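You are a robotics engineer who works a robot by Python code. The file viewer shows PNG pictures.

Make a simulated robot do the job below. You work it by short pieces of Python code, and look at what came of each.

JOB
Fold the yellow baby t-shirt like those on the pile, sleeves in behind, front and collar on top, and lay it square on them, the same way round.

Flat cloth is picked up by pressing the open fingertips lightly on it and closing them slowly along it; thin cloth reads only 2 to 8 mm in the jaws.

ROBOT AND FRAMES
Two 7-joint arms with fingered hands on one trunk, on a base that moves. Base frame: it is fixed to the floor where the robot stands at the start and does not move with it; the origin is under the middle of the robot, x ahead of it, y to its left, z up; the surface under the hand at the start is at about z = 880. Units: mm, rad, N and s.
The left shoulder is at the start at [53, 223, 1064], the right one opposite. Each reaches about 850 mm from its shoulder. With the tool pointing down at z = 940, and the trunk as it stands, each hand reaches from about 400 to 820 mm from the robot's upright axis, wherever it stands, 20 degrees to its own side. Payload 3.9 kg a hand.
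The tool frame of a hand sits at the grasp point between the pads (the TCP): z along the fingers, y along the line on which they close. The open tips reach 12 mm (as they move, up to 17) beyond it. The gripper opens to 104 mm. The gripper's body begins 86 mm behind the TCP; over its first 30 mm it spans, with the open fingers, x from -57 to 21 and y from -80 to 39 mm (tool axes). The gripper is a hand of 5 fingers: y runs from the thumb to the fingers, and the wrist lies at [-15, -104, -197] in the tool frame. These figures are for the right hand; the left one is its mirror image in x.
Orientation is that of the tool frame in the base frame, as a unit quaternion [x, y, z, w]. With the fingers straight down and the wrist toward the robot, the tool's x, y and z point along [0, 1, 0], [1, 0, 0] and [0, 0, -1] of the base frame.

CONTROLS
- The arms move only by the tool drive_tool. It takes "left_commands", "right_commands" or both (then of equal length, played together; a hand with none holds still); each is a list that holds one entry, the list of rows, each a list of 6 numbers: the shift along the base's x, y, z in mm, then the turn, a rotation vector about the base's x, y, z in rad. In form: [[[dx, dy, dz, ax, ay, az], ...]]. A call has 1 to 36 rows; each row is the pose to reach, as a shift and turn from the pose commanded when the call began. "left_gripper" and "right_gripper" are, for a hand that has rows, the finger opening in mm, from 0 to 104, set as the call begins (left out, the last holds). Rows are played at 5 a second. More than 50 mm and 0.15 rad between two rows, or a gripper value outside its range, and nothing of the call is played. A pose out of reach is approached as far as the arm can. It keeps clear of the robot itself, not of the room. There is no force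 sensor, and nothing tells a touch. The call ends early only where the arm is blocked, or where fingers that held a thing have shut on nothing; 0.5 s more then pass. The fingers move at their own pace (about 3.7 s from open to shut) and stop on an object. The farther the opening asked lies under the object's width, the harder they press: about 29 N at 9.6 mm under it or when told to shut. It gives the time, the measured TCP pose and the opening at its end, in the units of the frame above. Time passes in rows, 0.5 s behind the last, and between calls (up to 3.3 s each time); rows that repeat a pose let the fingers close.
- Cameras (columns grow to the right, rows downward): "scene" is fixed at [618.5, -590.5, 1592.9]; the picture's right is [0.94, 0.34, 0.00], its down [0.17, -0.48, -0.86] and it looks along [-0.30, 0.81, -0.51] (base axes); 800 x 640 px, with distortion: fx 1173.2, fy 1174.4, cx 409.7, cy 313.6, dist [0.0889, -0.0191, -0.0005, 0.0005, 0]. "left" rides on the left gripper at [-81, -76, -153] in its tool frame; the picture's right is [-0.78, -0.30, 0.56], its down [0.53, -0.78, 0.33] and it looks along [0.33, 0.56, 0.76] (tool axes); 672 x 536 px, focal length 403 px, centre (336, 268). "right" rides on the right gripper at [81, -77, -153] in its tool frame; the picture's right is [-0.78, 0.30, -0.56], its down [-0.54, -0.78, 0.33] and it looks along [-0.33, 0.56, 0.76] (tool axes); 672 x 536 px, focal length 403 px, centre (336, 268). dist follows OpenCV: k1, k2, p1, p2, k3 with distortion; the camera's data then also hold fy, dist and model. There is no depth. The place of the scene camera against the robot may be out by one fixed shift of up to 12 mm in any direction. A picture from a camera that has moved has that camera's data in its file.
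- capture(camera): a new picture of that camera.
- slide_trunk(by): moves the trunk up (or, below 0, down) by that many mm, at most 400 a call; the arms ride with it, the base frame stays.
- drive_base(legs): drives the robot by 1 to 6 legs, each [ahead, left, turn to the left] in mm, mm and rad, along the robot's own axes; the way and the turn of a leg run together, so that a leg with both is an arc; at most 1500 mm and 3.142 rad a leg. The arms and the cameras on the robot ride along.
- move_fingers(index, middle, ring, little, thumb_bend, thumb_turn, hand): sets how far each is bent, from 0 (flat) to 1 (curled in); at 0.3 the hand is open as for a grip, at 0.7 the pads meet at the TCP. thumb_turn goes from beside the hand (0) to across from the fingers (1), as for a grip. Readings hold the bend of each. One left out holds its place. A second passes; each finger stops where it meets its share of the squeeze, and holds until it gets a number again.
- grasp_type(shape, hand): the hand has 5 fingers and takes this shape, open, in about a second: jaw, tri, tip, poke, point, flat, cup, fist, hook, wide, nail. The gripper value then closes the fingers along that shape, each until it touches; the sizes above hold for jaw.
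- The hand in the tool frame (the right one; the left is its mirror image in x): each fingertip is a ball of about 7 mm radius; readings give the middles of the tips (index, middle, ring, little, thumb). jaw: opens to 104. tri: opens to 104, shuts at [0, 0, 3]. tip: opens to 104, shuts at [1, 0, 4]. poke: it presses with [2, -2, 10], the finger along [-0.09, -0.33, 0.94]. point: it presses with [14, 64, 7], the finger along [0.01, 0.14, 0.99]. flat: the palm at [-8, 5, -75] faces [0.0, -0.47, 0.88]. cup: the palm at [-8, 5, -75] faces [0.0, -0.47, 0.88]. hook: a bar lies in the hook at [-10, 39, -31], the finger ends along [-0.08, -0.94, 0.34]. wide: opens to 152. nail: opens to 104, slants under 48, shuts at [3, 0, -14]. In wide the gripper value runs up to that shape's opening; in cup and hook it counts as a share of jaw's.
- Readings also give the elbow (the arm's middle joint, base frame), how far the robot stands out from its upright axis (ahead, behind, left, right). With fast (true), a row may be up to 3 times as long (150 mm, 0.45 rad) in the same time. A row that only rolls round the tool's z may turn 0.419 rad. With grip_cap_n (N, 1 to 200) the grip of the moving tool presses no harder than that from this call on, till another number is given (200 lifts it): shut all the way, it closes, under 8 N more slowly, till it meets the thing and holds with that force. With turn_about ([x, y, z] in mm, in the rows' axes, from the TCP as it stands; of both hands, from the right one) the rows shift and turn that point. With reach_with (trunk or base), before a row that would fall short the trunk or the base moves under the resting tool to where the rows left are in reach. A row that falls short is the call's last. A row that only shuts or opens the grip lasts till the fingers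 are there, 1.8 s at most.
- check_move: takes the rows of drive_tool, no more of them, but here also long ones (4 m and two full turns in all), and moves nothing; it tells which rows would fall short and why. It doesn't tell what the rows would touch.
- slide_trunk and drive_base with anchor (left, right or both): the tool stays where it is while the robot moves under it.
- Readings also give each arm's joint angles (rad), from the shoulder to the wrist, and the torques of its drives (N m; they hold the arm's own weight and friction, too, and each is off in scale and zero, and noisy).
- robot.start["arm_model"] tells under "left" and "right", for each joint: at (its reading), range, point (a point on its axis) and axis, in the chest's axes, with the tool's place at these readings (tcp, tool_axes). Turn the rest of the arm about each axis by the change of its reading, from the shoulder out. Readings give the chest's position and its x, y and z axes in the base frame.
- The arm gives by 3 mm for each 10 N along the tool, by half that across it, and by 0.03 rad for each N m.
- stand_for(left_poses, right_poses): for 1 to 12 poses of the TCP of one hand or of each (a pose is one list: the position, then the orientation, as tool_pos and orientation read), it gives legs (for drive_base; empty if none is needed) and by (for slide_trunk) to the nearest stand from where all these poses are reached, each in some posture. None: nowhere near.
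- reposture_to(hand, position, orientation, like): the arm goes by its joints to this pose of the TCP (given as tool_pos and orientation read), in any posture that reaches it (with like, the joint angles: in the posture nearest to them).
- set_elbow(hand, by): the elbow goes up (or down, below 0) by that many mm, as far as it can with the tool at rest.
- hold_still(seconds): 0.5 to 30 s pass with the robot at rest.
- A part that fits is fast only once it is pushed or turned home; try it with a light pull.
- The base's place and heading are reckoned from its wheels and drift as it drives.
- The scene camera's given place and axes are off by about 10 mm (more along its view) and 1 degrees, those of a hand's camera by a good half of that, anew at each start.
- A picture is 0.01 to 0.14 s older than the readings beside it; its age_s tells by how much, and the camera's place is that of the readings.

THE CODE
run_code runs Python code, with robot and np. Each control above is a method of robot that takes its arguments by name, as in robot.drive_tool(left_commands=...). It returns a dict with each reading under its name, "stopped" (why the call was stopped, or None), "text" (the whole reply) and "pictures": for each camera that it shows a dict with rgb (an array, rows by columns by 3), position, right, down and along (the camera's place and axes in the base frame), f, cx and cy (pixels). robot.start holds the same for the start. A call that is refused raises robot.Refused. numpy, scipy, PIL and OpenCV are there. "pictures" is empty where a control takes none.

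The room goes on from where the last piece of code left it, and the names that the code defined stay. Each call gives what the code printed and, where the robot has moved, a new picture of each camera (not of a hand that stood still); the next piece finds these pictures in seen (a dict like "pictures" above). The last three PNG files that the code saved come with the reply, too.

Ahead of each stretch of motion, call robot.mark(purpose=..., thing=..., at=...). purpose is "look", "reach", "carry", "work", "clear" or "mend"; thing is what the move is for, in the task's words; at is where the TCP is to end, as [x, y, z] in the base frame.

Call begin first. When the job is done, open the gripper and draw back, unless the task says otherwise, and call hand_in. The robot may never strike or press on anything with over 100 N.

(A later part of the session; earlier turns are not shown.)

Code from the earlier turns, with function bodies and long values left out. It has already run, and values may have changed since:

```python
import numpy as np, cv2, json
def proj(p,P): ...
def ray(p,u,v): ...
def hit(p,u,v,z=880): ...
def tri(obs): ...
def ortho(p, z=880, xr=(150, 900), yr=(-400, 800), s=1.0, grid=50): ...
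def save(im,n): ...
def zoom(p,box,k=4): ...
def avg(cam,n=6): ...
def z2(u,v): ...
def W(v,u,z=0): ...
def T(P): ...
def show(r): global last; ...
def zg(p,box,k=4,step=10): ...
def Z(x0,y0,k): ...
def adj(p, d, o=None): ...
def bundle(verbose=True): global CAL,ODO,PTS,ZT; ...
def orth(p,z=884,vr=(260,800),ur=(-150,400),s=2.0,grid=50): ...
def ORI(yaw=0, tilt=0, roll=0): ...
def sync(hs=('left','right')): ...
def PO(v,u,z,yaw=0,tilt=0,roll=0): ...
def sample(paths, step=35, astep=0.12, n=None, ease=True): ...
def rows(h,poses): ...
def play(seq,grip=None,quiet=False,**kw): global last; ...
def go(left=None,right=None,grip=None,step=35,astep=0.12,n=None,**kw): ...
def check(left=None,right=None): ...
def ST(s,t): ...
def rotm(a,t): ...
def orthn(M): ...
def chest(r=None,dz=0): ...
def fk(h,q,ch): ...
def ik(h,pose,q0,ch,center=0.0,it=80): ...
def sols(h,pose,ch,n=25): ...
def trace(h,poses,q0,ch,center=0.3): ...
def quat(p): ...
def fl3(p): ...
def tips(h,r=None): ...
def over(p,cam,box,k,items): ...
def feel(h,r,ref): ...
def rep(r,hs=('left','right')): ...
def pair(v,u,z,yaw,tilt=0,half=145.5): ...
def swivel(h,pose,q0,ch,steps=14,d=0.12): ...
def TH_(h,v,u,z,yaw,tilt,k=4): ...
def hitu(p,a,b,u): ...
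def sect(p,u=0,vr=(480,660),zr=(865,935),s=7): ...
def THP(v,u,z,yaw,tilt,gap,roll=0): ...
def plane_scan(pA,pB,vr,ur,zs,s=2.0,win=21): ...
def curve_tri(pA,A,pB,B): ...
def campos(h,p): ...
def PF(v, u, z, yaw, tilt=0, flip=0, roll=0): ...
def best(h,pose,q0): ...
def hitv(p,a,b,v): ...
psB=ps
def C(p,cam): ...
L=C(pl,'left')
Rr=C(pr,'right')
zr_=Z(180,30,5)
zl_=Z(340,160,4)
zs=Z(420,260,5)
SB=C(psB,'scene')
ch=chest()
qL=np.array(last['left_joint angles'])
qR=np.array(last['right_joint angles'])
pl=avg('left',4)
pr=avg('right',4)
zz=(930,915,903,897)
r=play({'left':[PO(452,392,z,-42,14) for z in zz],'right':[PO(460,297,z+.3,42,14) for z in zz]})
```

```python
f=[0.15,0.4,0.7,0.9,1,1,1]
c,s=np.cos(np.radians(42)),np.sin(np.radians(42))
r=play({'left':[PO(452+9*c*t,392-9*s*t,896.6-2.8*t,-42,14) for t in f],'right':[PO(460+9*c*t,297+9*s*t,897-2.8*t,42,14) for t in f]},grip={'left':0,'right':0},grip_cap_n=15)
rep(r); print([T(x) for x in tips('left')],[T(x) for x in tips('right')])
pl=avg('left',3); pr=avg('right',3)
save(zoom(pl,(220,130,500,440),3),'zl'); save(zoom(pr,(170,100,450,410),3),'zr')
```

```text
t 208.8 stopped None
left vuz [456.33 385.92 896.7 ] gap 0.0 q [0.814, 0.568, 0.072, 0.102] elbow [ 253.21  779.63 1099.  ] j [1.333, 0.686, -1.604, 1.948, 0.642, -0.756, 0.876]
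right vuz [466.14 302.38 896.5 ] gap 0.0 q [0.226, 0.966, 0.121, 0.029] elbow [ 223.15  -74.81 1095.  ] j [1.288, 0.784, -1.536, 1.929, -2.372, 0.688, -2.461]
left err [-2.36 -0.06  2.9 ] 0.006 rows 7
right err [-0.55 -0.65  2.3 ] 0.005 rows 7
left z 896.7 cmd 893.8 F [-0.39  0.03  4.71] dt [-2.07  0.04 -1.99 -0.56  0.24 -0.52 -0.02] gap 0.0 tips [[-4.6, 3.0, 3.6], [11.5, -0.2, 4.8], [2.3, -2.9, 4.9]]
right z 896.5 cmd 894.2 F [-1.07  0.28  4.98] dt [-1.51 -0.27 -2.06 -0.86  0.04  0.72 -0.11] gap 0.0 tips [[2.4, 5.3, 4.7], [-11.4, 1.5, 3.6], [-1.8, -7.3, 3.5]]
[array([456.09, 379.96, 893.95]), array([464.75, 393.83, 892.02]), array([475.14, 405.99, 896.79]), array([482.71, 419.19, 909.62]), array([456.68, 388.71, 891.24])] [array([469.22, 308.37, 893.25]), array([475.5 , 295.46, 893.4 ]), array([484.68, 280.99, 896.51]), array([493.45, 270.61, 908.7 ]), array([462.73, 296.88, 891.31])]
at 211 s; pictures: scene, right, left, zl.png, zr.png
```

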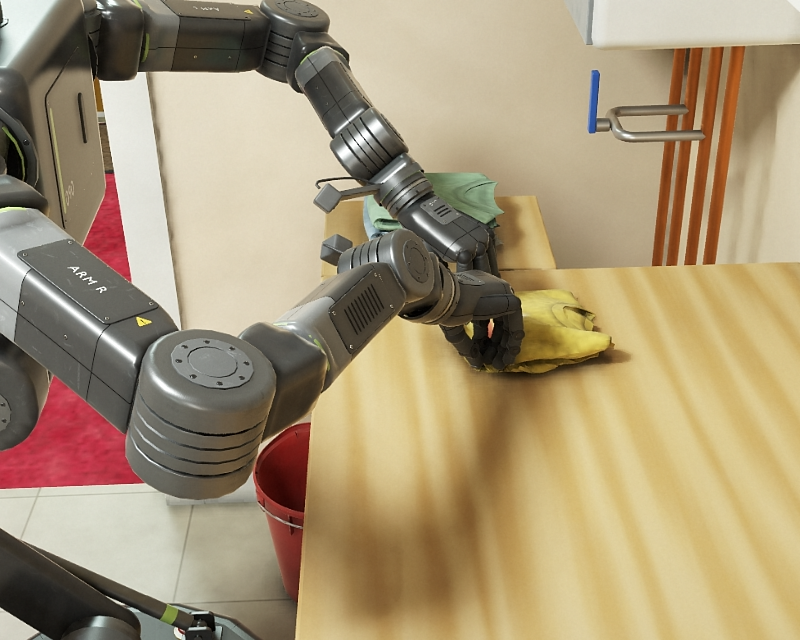

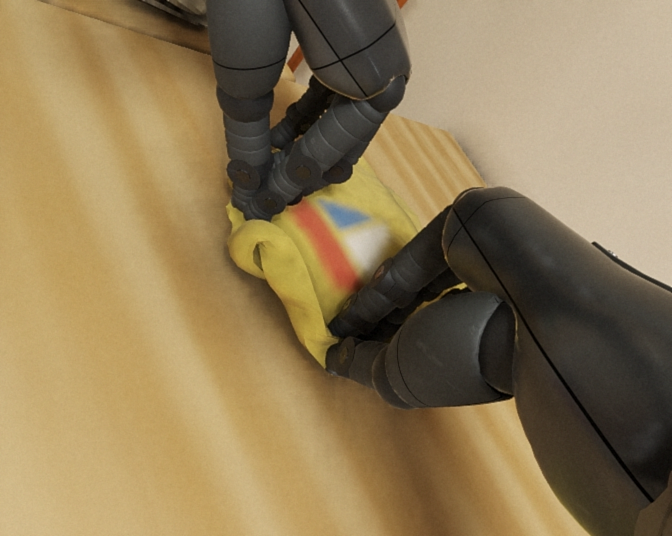

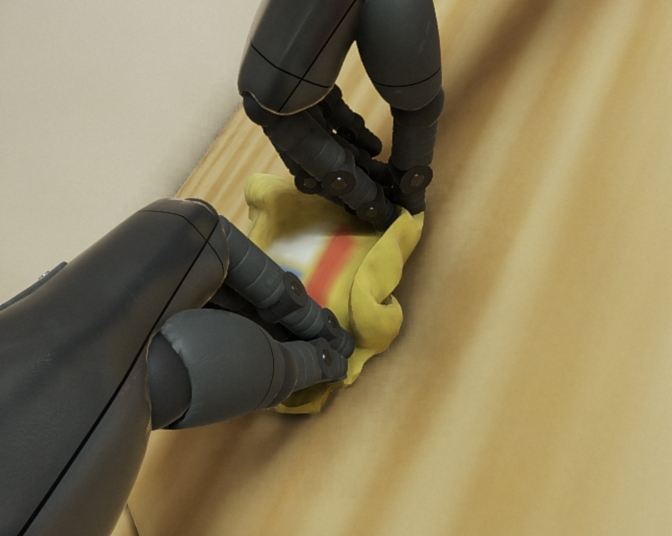

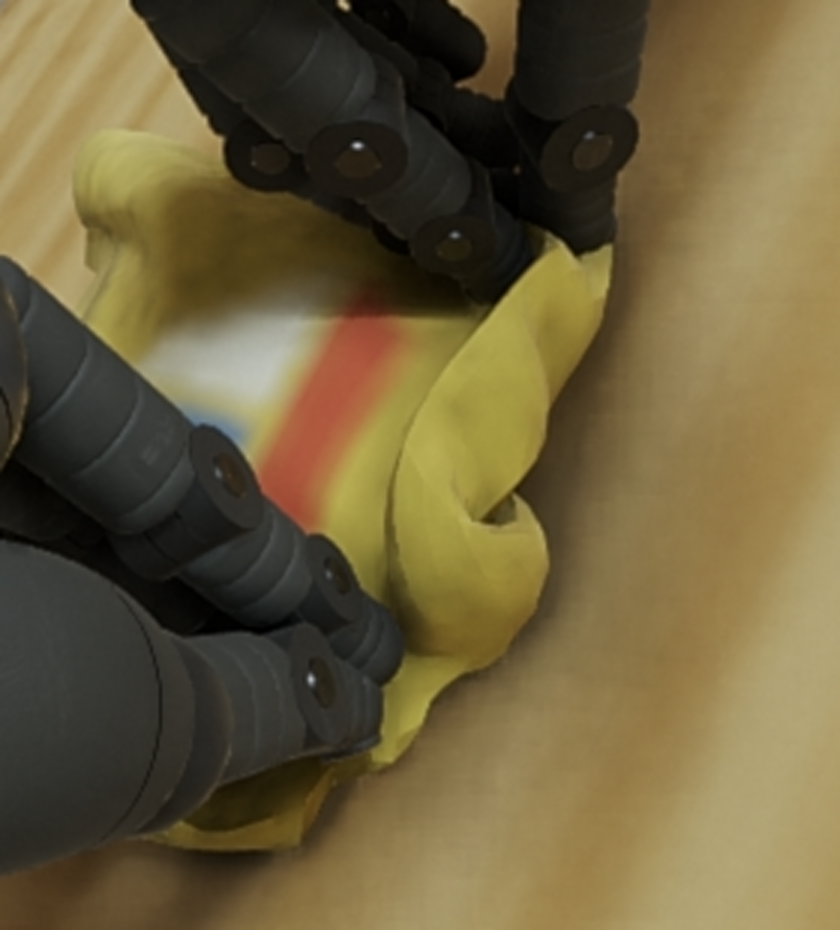

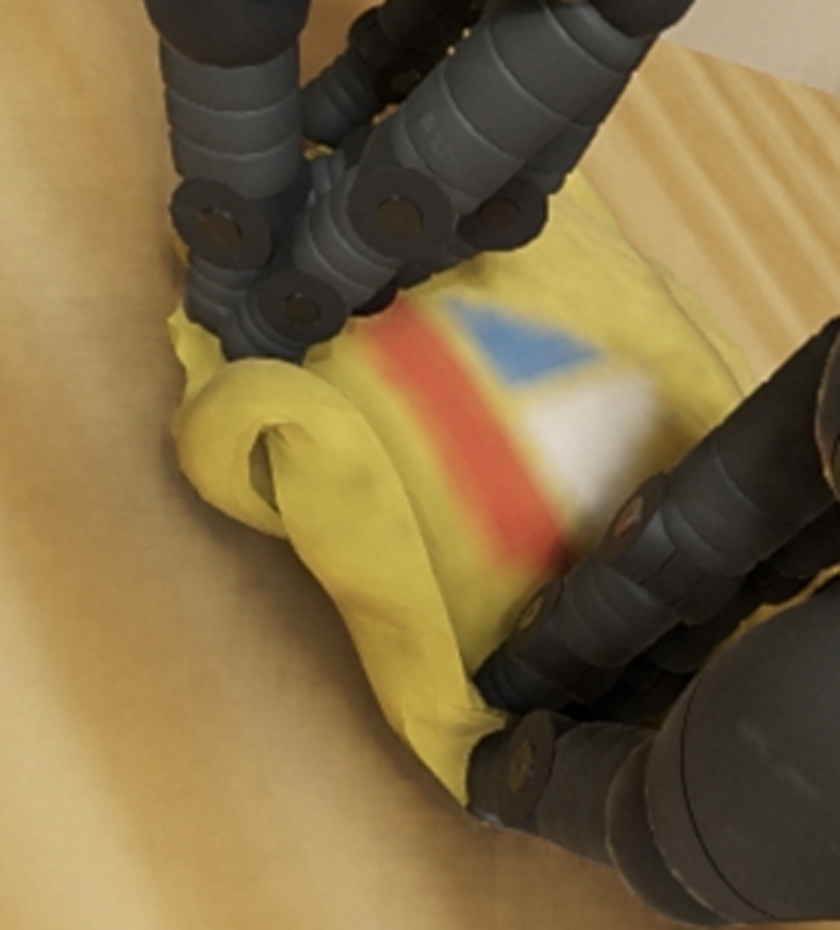

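```python
robot.mark(purpose='mend',thing="the folded yellow t-shirt: pull the crimp out of its fold",at=fl3(W(455,408,894)))
f=[0.12,0.35,0.6,0.85,1]
r=play({'left':[PO(458.7-4*t,386+23*t,894.2,-42,14) for t in f],'right':[PO(466.7-10*t,303-16*t,894.2+3*min(1,2*t),42,14) for t in f]})
rep(r)
pl=avg('left',3); pr=avg('right',3); ps=avg('scene',5)
save(zoom(pl,(220,100,520,440),3),'zl'); save(zoom(pr,(150,70,450,410),3),'zr');save(zoom(ps,(420,260,660,400),5),'zs')
```

```text
t 213.3 stopped None
left vuz [453.71 409.35 894.7 ] gap 0.0 q [0.813, 0.568, 0.071, 0.101] elbow [ 240.36  798.73 1107.  ] j [1.349, 0.756, -1.634, 1.977, 0.654, -0.714, 0.866]
right vuz [456.82 286.28 896.9 ] gap 0.0 q [0.226, 0.966, 0.119, 0.029] elbow [ 211.29  -88.39 1099.  ] j [1.285, 0.841, -1.538, 1.974, -2.367, 0.679, -2.468]
left err [-0.99  0.35  0.5 ] 0.005 rows 5
right err [ 0.12 -0.72 -0.3 ] 0.003 rows 5
left z 894.7 cmd 894.2 F [ 1.63 -0.58 -1.04] dt [ 0.08  0.47 -0.2   0.61  0.13  0.11 -0.07] gap 0.0 tips [[-4.6, 3.0, 3.6], [11.5, -0.2, 4.8], [2.2, -2.0, 3.4]]
right z 896.9 cmd 897.2 F [0.91 0.43 1.52] dt [-0.49 -0.05 -1.1   0.1   0.16  0.27 -0.08] gap 0.0 tips [[2.4, 5.3, 4.7], [-11.4, 1.5, 3.6], [-1.8, -7.3, 3.5]]
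at 218 s; pictures: scene, right, left, zl.png, zr.png, zs.png
```

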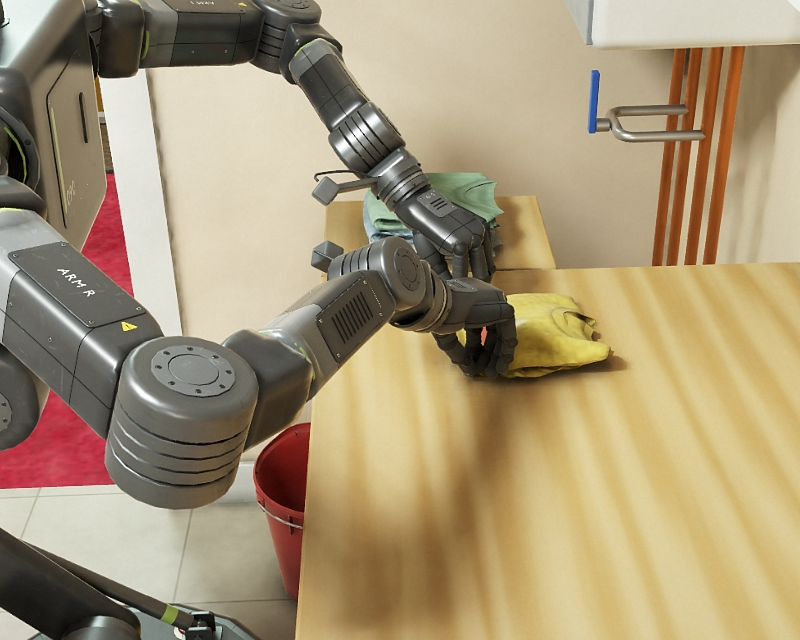

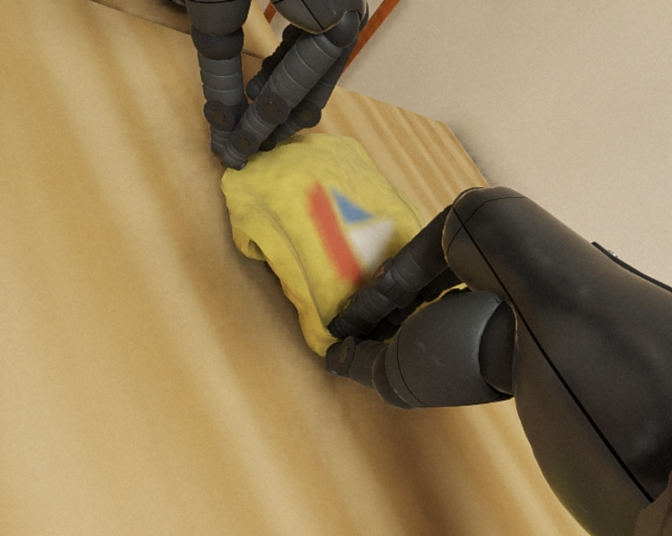

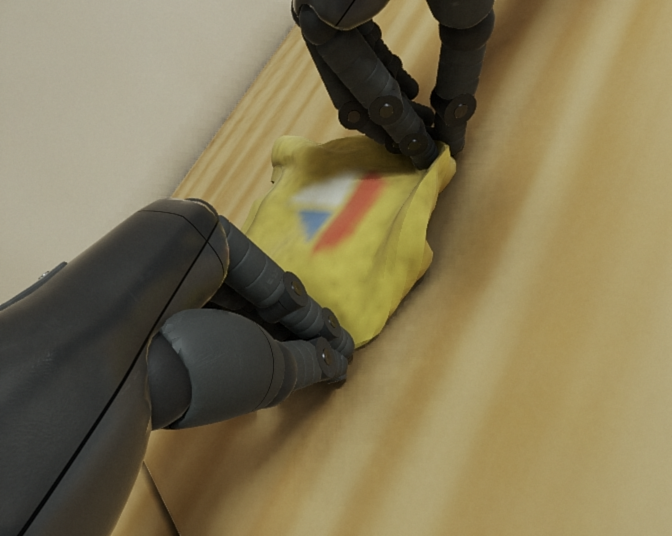

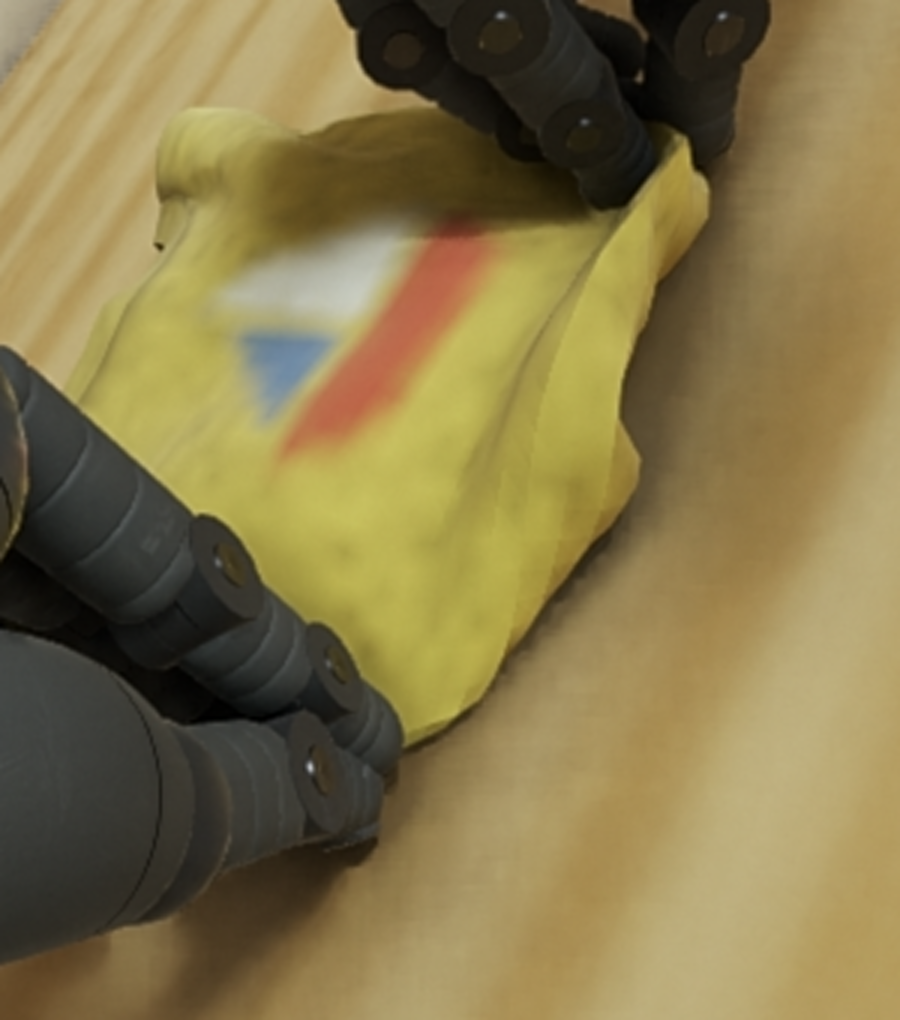

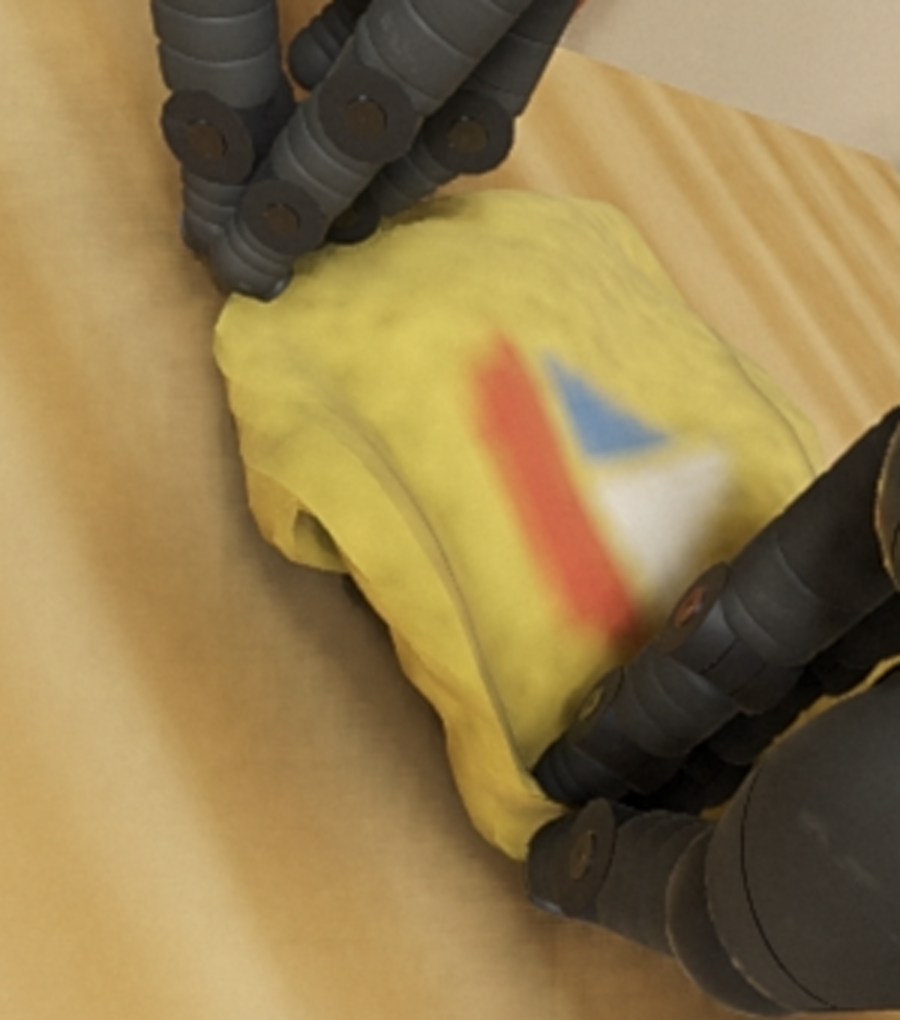

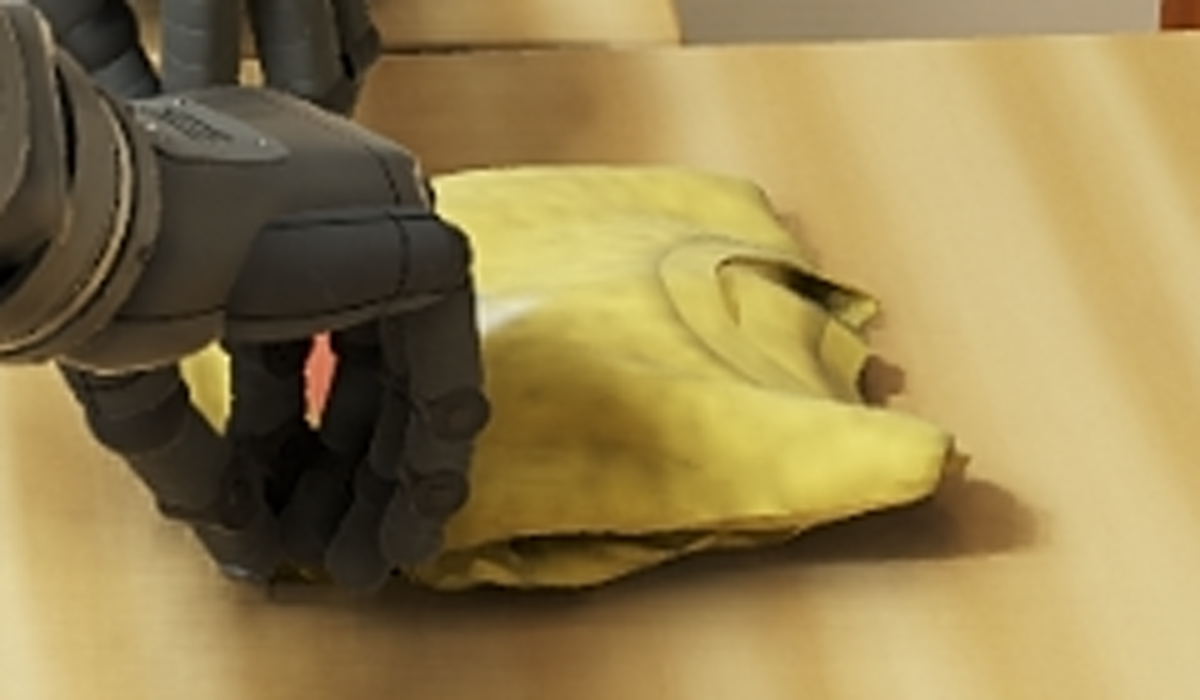

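```python
robot.mark(purpose='mend',thing="the folded yellow t-shirt's left fold corner: grip it anew",at=fl3(W(440,400,925)))
r=play({'left':[PO(453,411,905,-42,16),PO(447,410,918,-41,21),PO(441,406,927,-39,26),PO(437,402,930,-38,29)],'right':[PO(457,287,902,42,14),PO(458,288,910,42,15),PO(459,289,918,42,16),PO(460,290,922,42,16)]},grip={'left':36})
print([T(x) for x in tips('left')],r['right_fingertips'])
pl=avg('left',4); pr=avg('right',4); ps=avg('scene',4)
save(zoom(pl,(220,100,520,440),3),'zl'); save(zoom(pr,(130,70,430,410),3),'zr')
save(orth(C(pl,'left'),892,(390,560),(250,450),5),'ol')
```

```text
t 219.5 stopped None
left vuz [435.84 402.58 930.1 ] gap 35.4 q [0.773, 0.582, 0.15, 0.2] elbow [ 205.05  818.17 1064.  ] j [1.119, 0.834, -1.45, 2.168, 0.195, -0.757, 1.121]
right vuz [460.11 289.39 921.8 ] gap 0.0 q [0.226, 0.964, 0.133, 0.03] elbow [ 211.48  -90.62 1107.  ] j [1.318, 0.85, -1.515, 1.997, -2.335, 0.689, -2.47]
left err [-1.16  0.58  0.1 ] 0.004 rows 4
right err [ 0.11 -0.61 -0.2 ] 0.006 rows 4
[array([451.22, 382.84, 938.96]), array([460.88, 397.36, 938.93]), array([470.31, 411.18, 942.59]), array([476.69, 425.99, 954.4 ]), array([419.36, 415.83, 914.62])] [[2.4, 5.3, 4.7], [-11.4, 1.5, 3.6], [-28.3, -0.5, -0.1], [-41.9, 2.1, -12.0], [-1.8, -7.3, 3.5]]
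at 220 s; pictures: scene, right, left, zl.png, zr.png, ol.png
```

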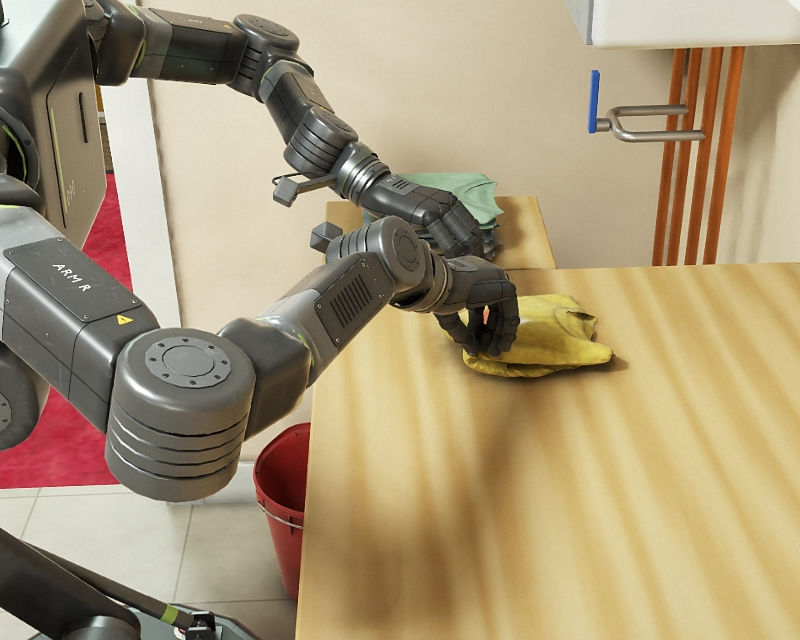

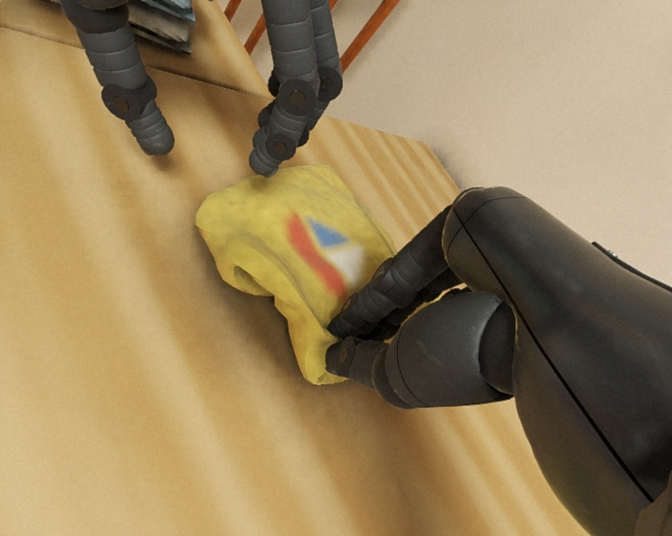

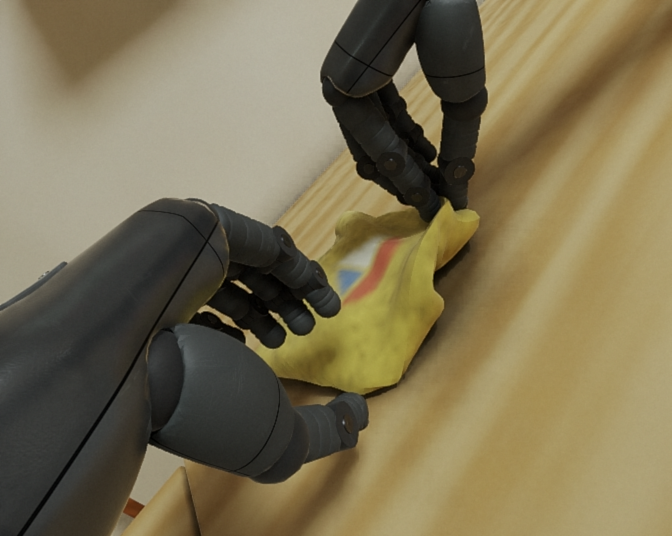

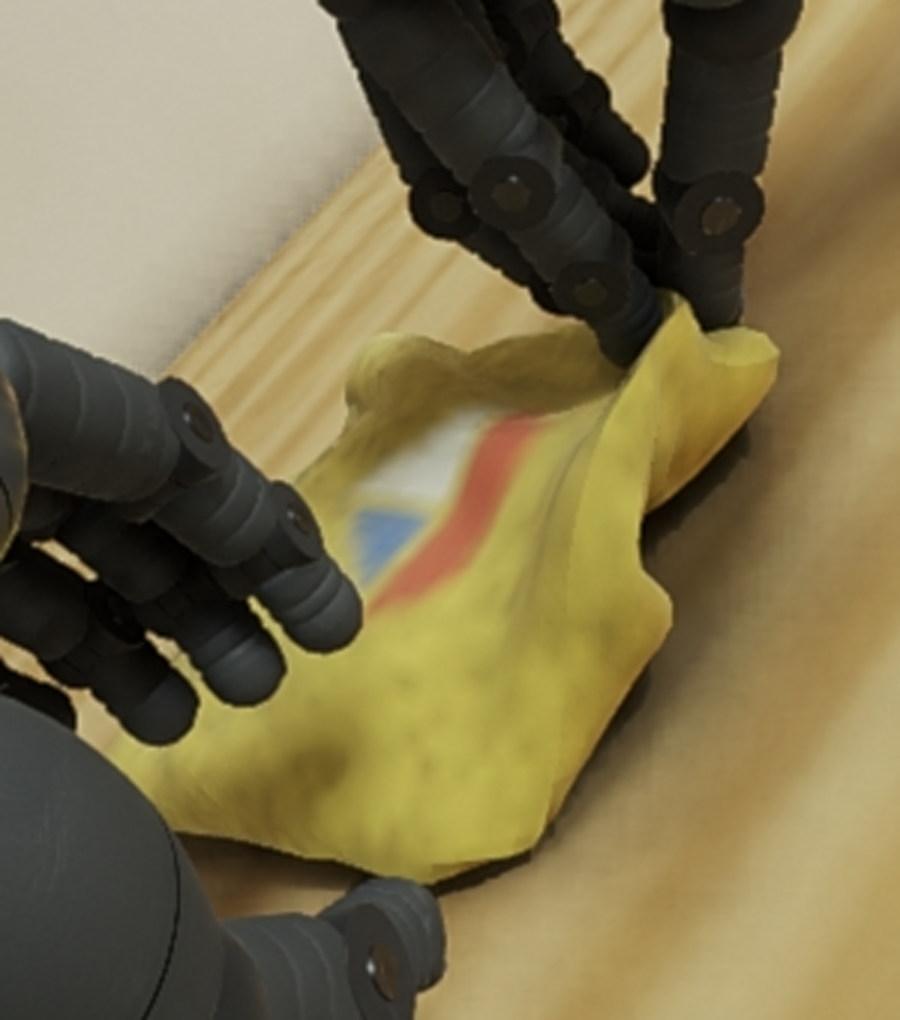

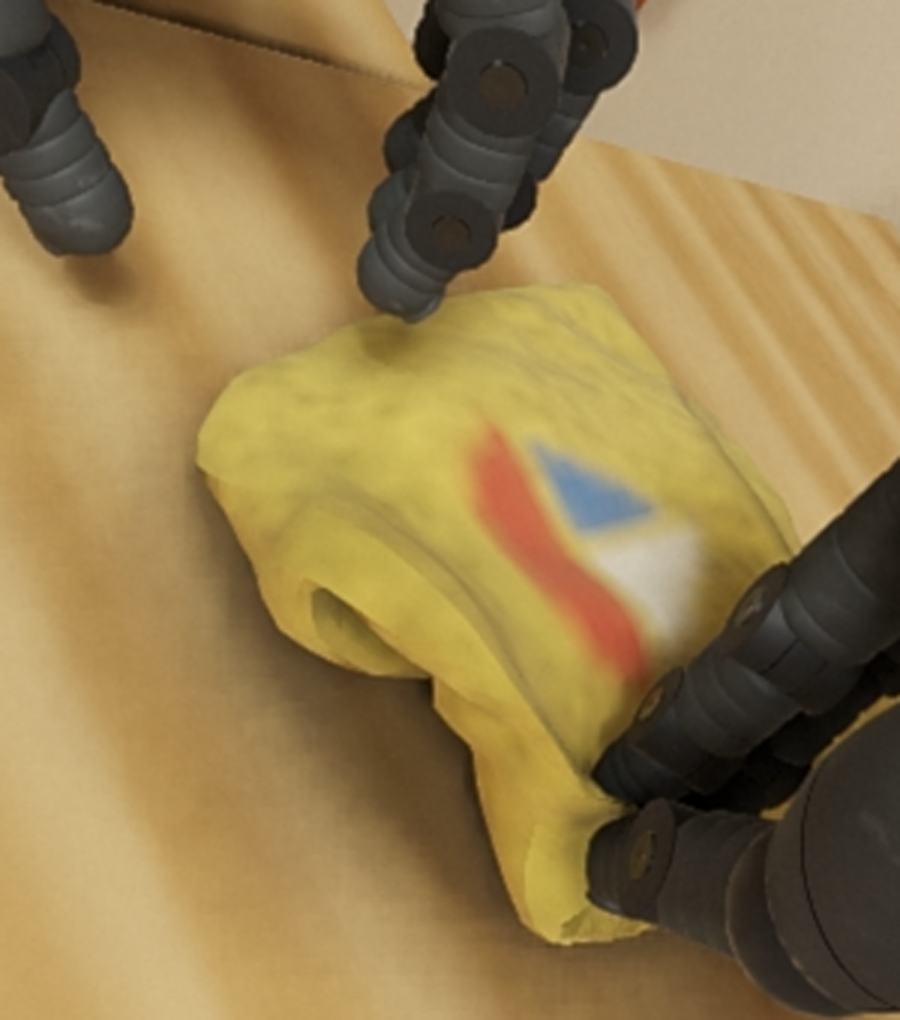

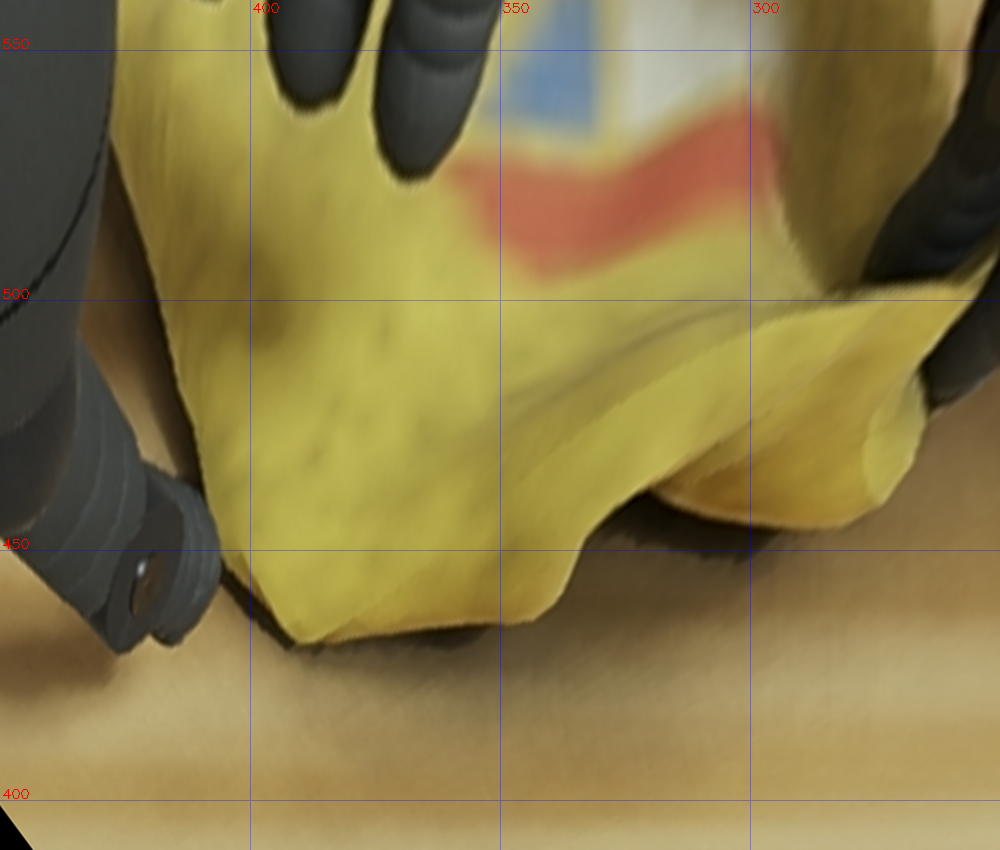

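```python
REF=last
def LP(z,tl=7): return PO(458,379.5,z,-50,tl)
r=play({'left':[PO(444,396,931,-42,23),PO(453,386,928,-47,15),PO(457,381,918,-49,9),LP(906),LP(899),LP(896)],'right':[PO(460,290,z,42,16) for z in(922,921,919,917,915,914)]},grip={'left':26})
rep(r,('left',)); print([T(x) for x in tips('left')])
pl=avg('left',3); pr=avg('right',3)
save(zoom(pl,(220,160,520,460),3),'zl'); save(zoom(pr,(130,90,430,390),3),'zr')
```

```text
Traceback (most recent call last):
  File "code115", line 3, in <module>
    r=play({'left':[PO(444,396,931,-42,23),PO(453,386,928,-47,15),PO(457,381,918,-49,9),LP(906),LP(899),LP(896)],'right':[PO(460,290,z,42,16) for z in(922,921,919,917,915,914)]},grip={'left':26})
  File "code10", line 33, in play
    r=robot.drive_tool(**a,**kw)
Refused: row 2 steps farther than a row can; nothing moved
at 220 s; pictures: scene
```

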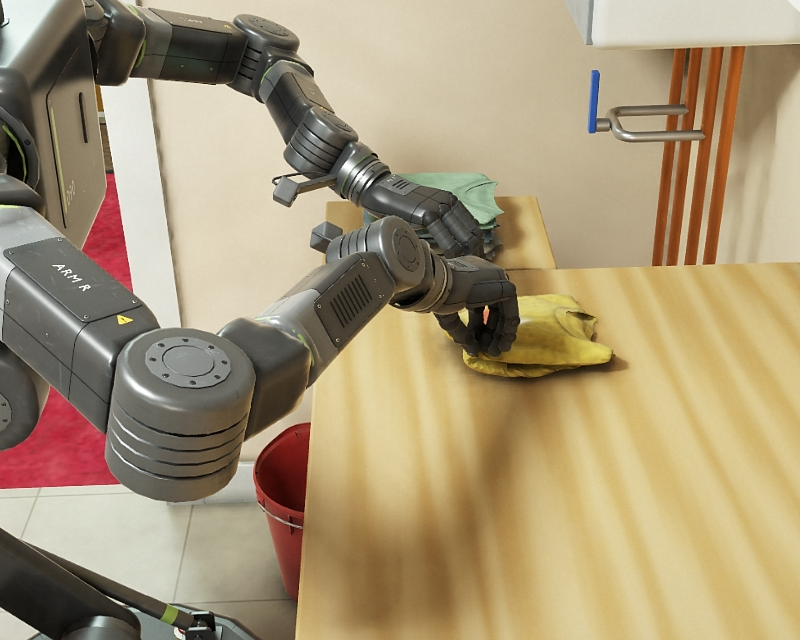

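```python
r=play({'left':[PO(443,397,931,-41,23.5),PO(450,389,930,-45,17),PO(456,382,922,-48,11),LP(908,7.5),LP(899),LP(896)],'right':[PO(460,290,z,42,16) for z in(922,921,919,917,915,914)]},grip={'left':26})
rep(r,('left',)); print([T(x) for x in tips('left')])
pl=avg('left',3); pr=avg('right',3)
save(zoom(pl,(220,160,520,460),3),'zl'); save(zoom(pr,(130,90,430,390),3),'zr')
```

```text
t 221.0 stopped None
left vuz [457.53 378.66 898.8 ] gap 26.7 q [0.857, 0.512, 0.033, 0.055] elbow [ 273.11  762.02 1140.  ] j [1.503, 0.62, -1.733, 1.84, 1.002, -0.684, 0.611]
right vuz [460.22 289.13 913.7 ] gap 0.0 q [0.226, 0.964, 0.133, 0.031] elbow [ 210.55  -90.25 1103.  ] j [1.3, 0.846, -1.518, 1.988, -2.356, 0.679, -2.464]
left err [-0.47 -0.84  2.8 ] 0.006 rows 6
right err [ 0.22 -0.87 -0.3 ] 0.005 rows 6
left z 898.8 cmd 896.0 F [-0.39  0.6   3.06] dt [ 1.02 -1.27 -1.37 -2.63  0.51 -0.2  -0.1 ] gap 26.7 tips [[-6.3, 20.5, 4.5], [10.8, 19.6, 4.2], [0.2, -20.1, 3.1]]
[array([466.15, 358.6 , 896.96]), array([478.65, 370.31, 897.15]), array([492.62, 381.66, 901.22]), array([504.66, 390.33, 912.96]), array([445.13, 393.76, 893.15])]
at 221 s; pictures: scene, right, left, zl.png, zr.png
```

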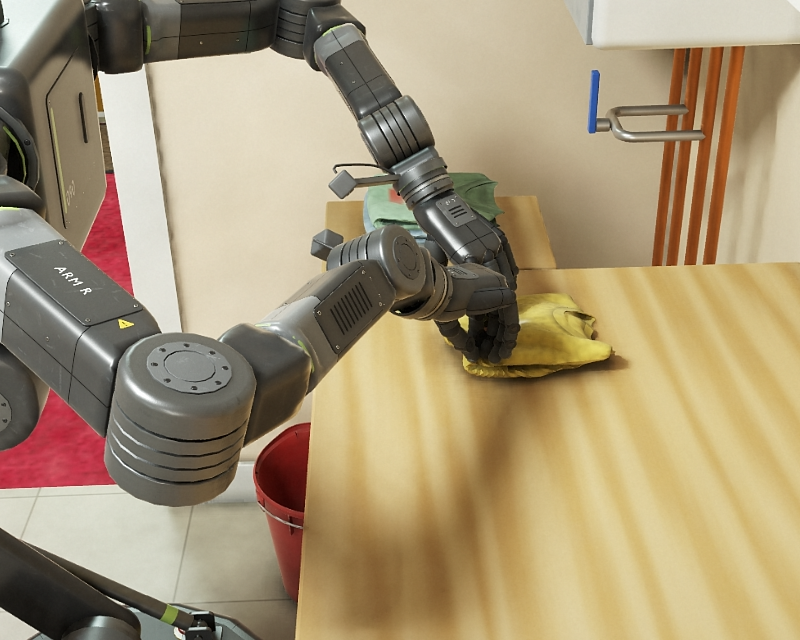

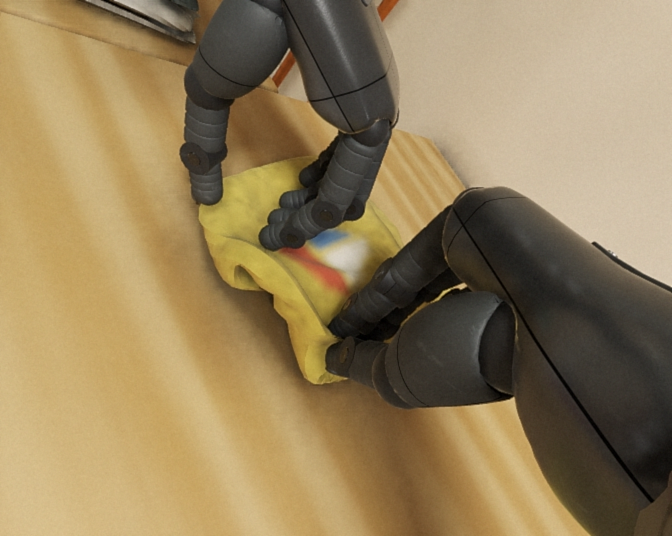

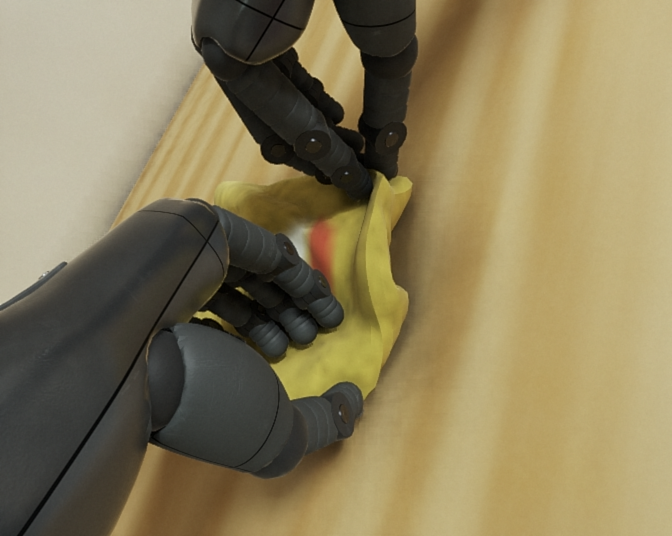

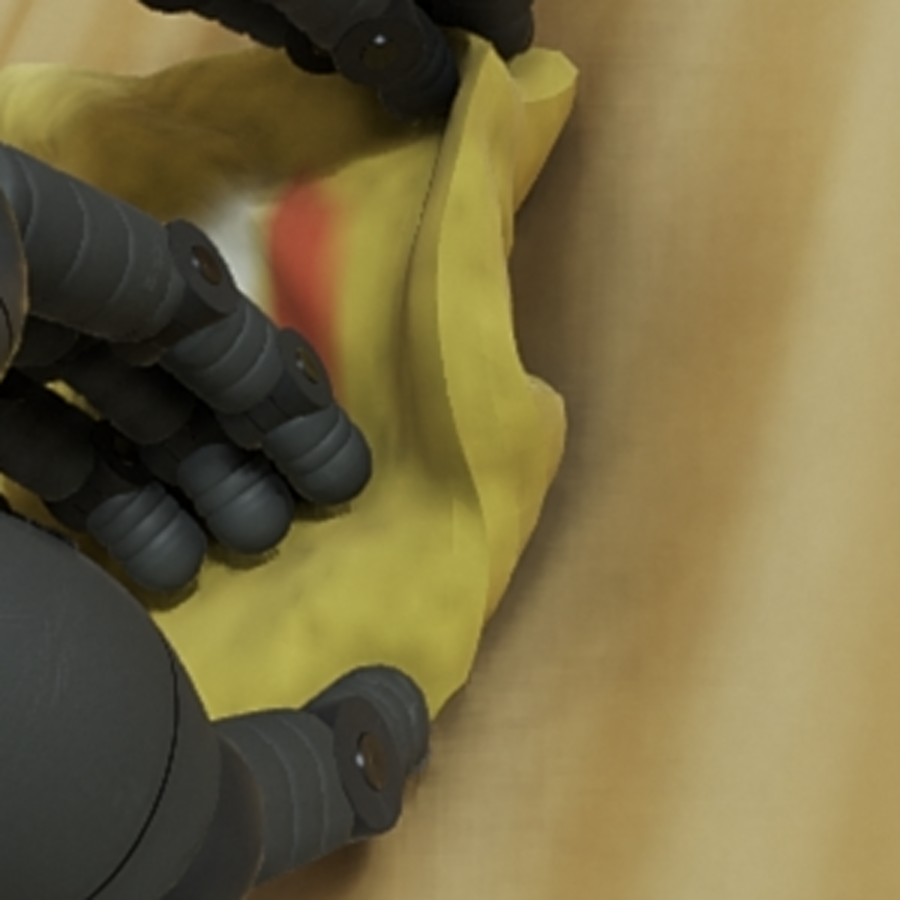

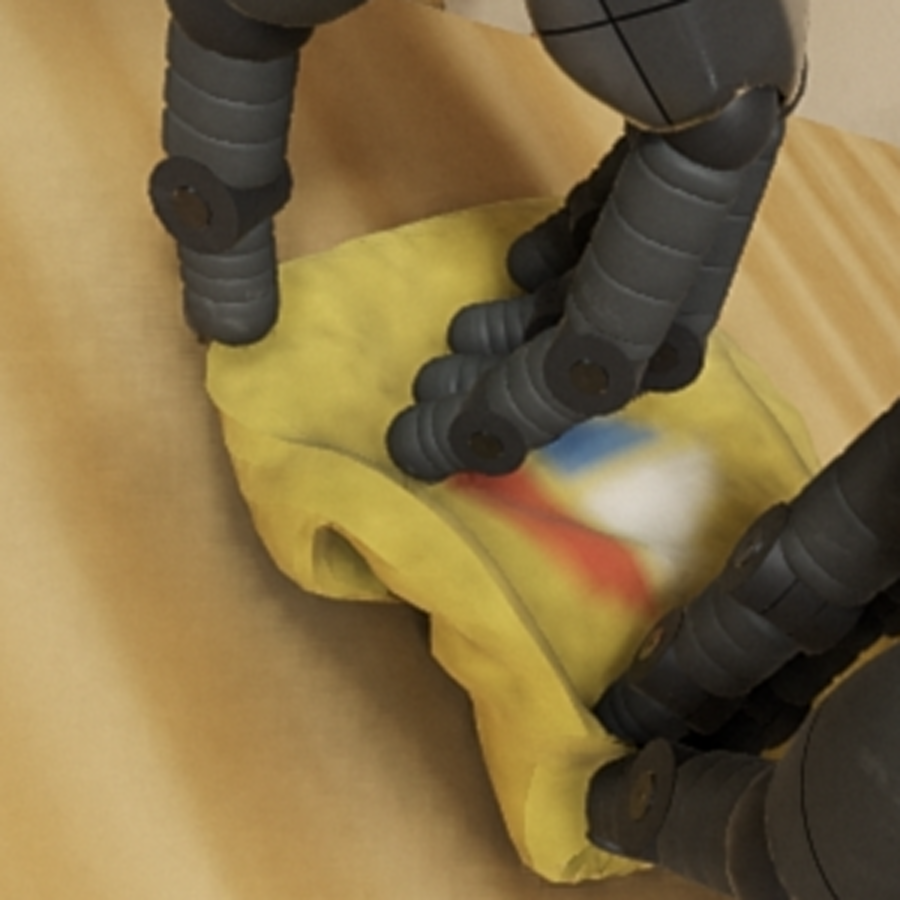

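```python
f=[0.05,0.25,0.55,0.85,1,1,1]
c,s=np.cos(np.radians(50)),np.sin(np.radians(50))
r=play({'left':[PO(458-6*c*t,379.5+6*s*t,894.2-0.7*t,-50,2.5) for t in f],'right':[PO(460-6*t,290+10*t,914-4*t,42,16) for t in f]},grip={'left':0},grip_cap_n=22)
rep(r,('left',)); print([T(x) for x in tips('left')], r['right_fingertips'])
pl=avg('left',3); pr=avg('right',3)
save(zoom(pl,(220,160,520,460),3),'zl'); save(zoom(pr,(130,90,430,390),3),'zr')
```

```text
t 223.2 stopped None
left vuz [453.54 381.33 899.2 ] gap 0.0 q [0.86, 0.51, 0.013, 0.024] elbow [ 278.69  754.42 1150.  ] j [1.541, 0.593, -1.751, 1.817, 1.107, -0.738, 0.555]
right vuz [453.79 298.68 909.1 ] gap 0.0 q [0.226, 0.964, 0.133, 0.03] elbow [ 213.7   -85.04 1096.  ] j [1.276, 0.826, -1.51, 2.002, -2.405, 0.703, -2.426]
left err [-0.61 -2.77  5.7 ] 0.013 rows 7
right err [-0.21 -1.32 -0.9 ] 0.006 rows 7
left z 899.2 cmd 893.5 F [-0.35 -2.    7.59] dt [-0.78 -0.43 -4.11 -3.26  0.43 -1.17 -0.11] gap 0.0 tips [[-1.0, 8.0, 3.5], [12.1, 6.2, 4.9], [2.4, -6.5, 3.6]]
[array([457.98, 374.39, 896.14]), array([466.97, 384.07, 894.62]), array([475.24, 399.17, 899.05]), array([488.07, 407.39, 910.93]), array([451.36, 387.7 , 895.25])] [[8.3, 5.0, 5.6], [-9.7, -0.2, 1.8], [-28.3, -0.5, -0.1], [-41.9, 2.1, -12.0], [-0.2, -1.6, 2.2]]
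at 224 s; pictures: scene, right, left, zl.png, zr.png
```

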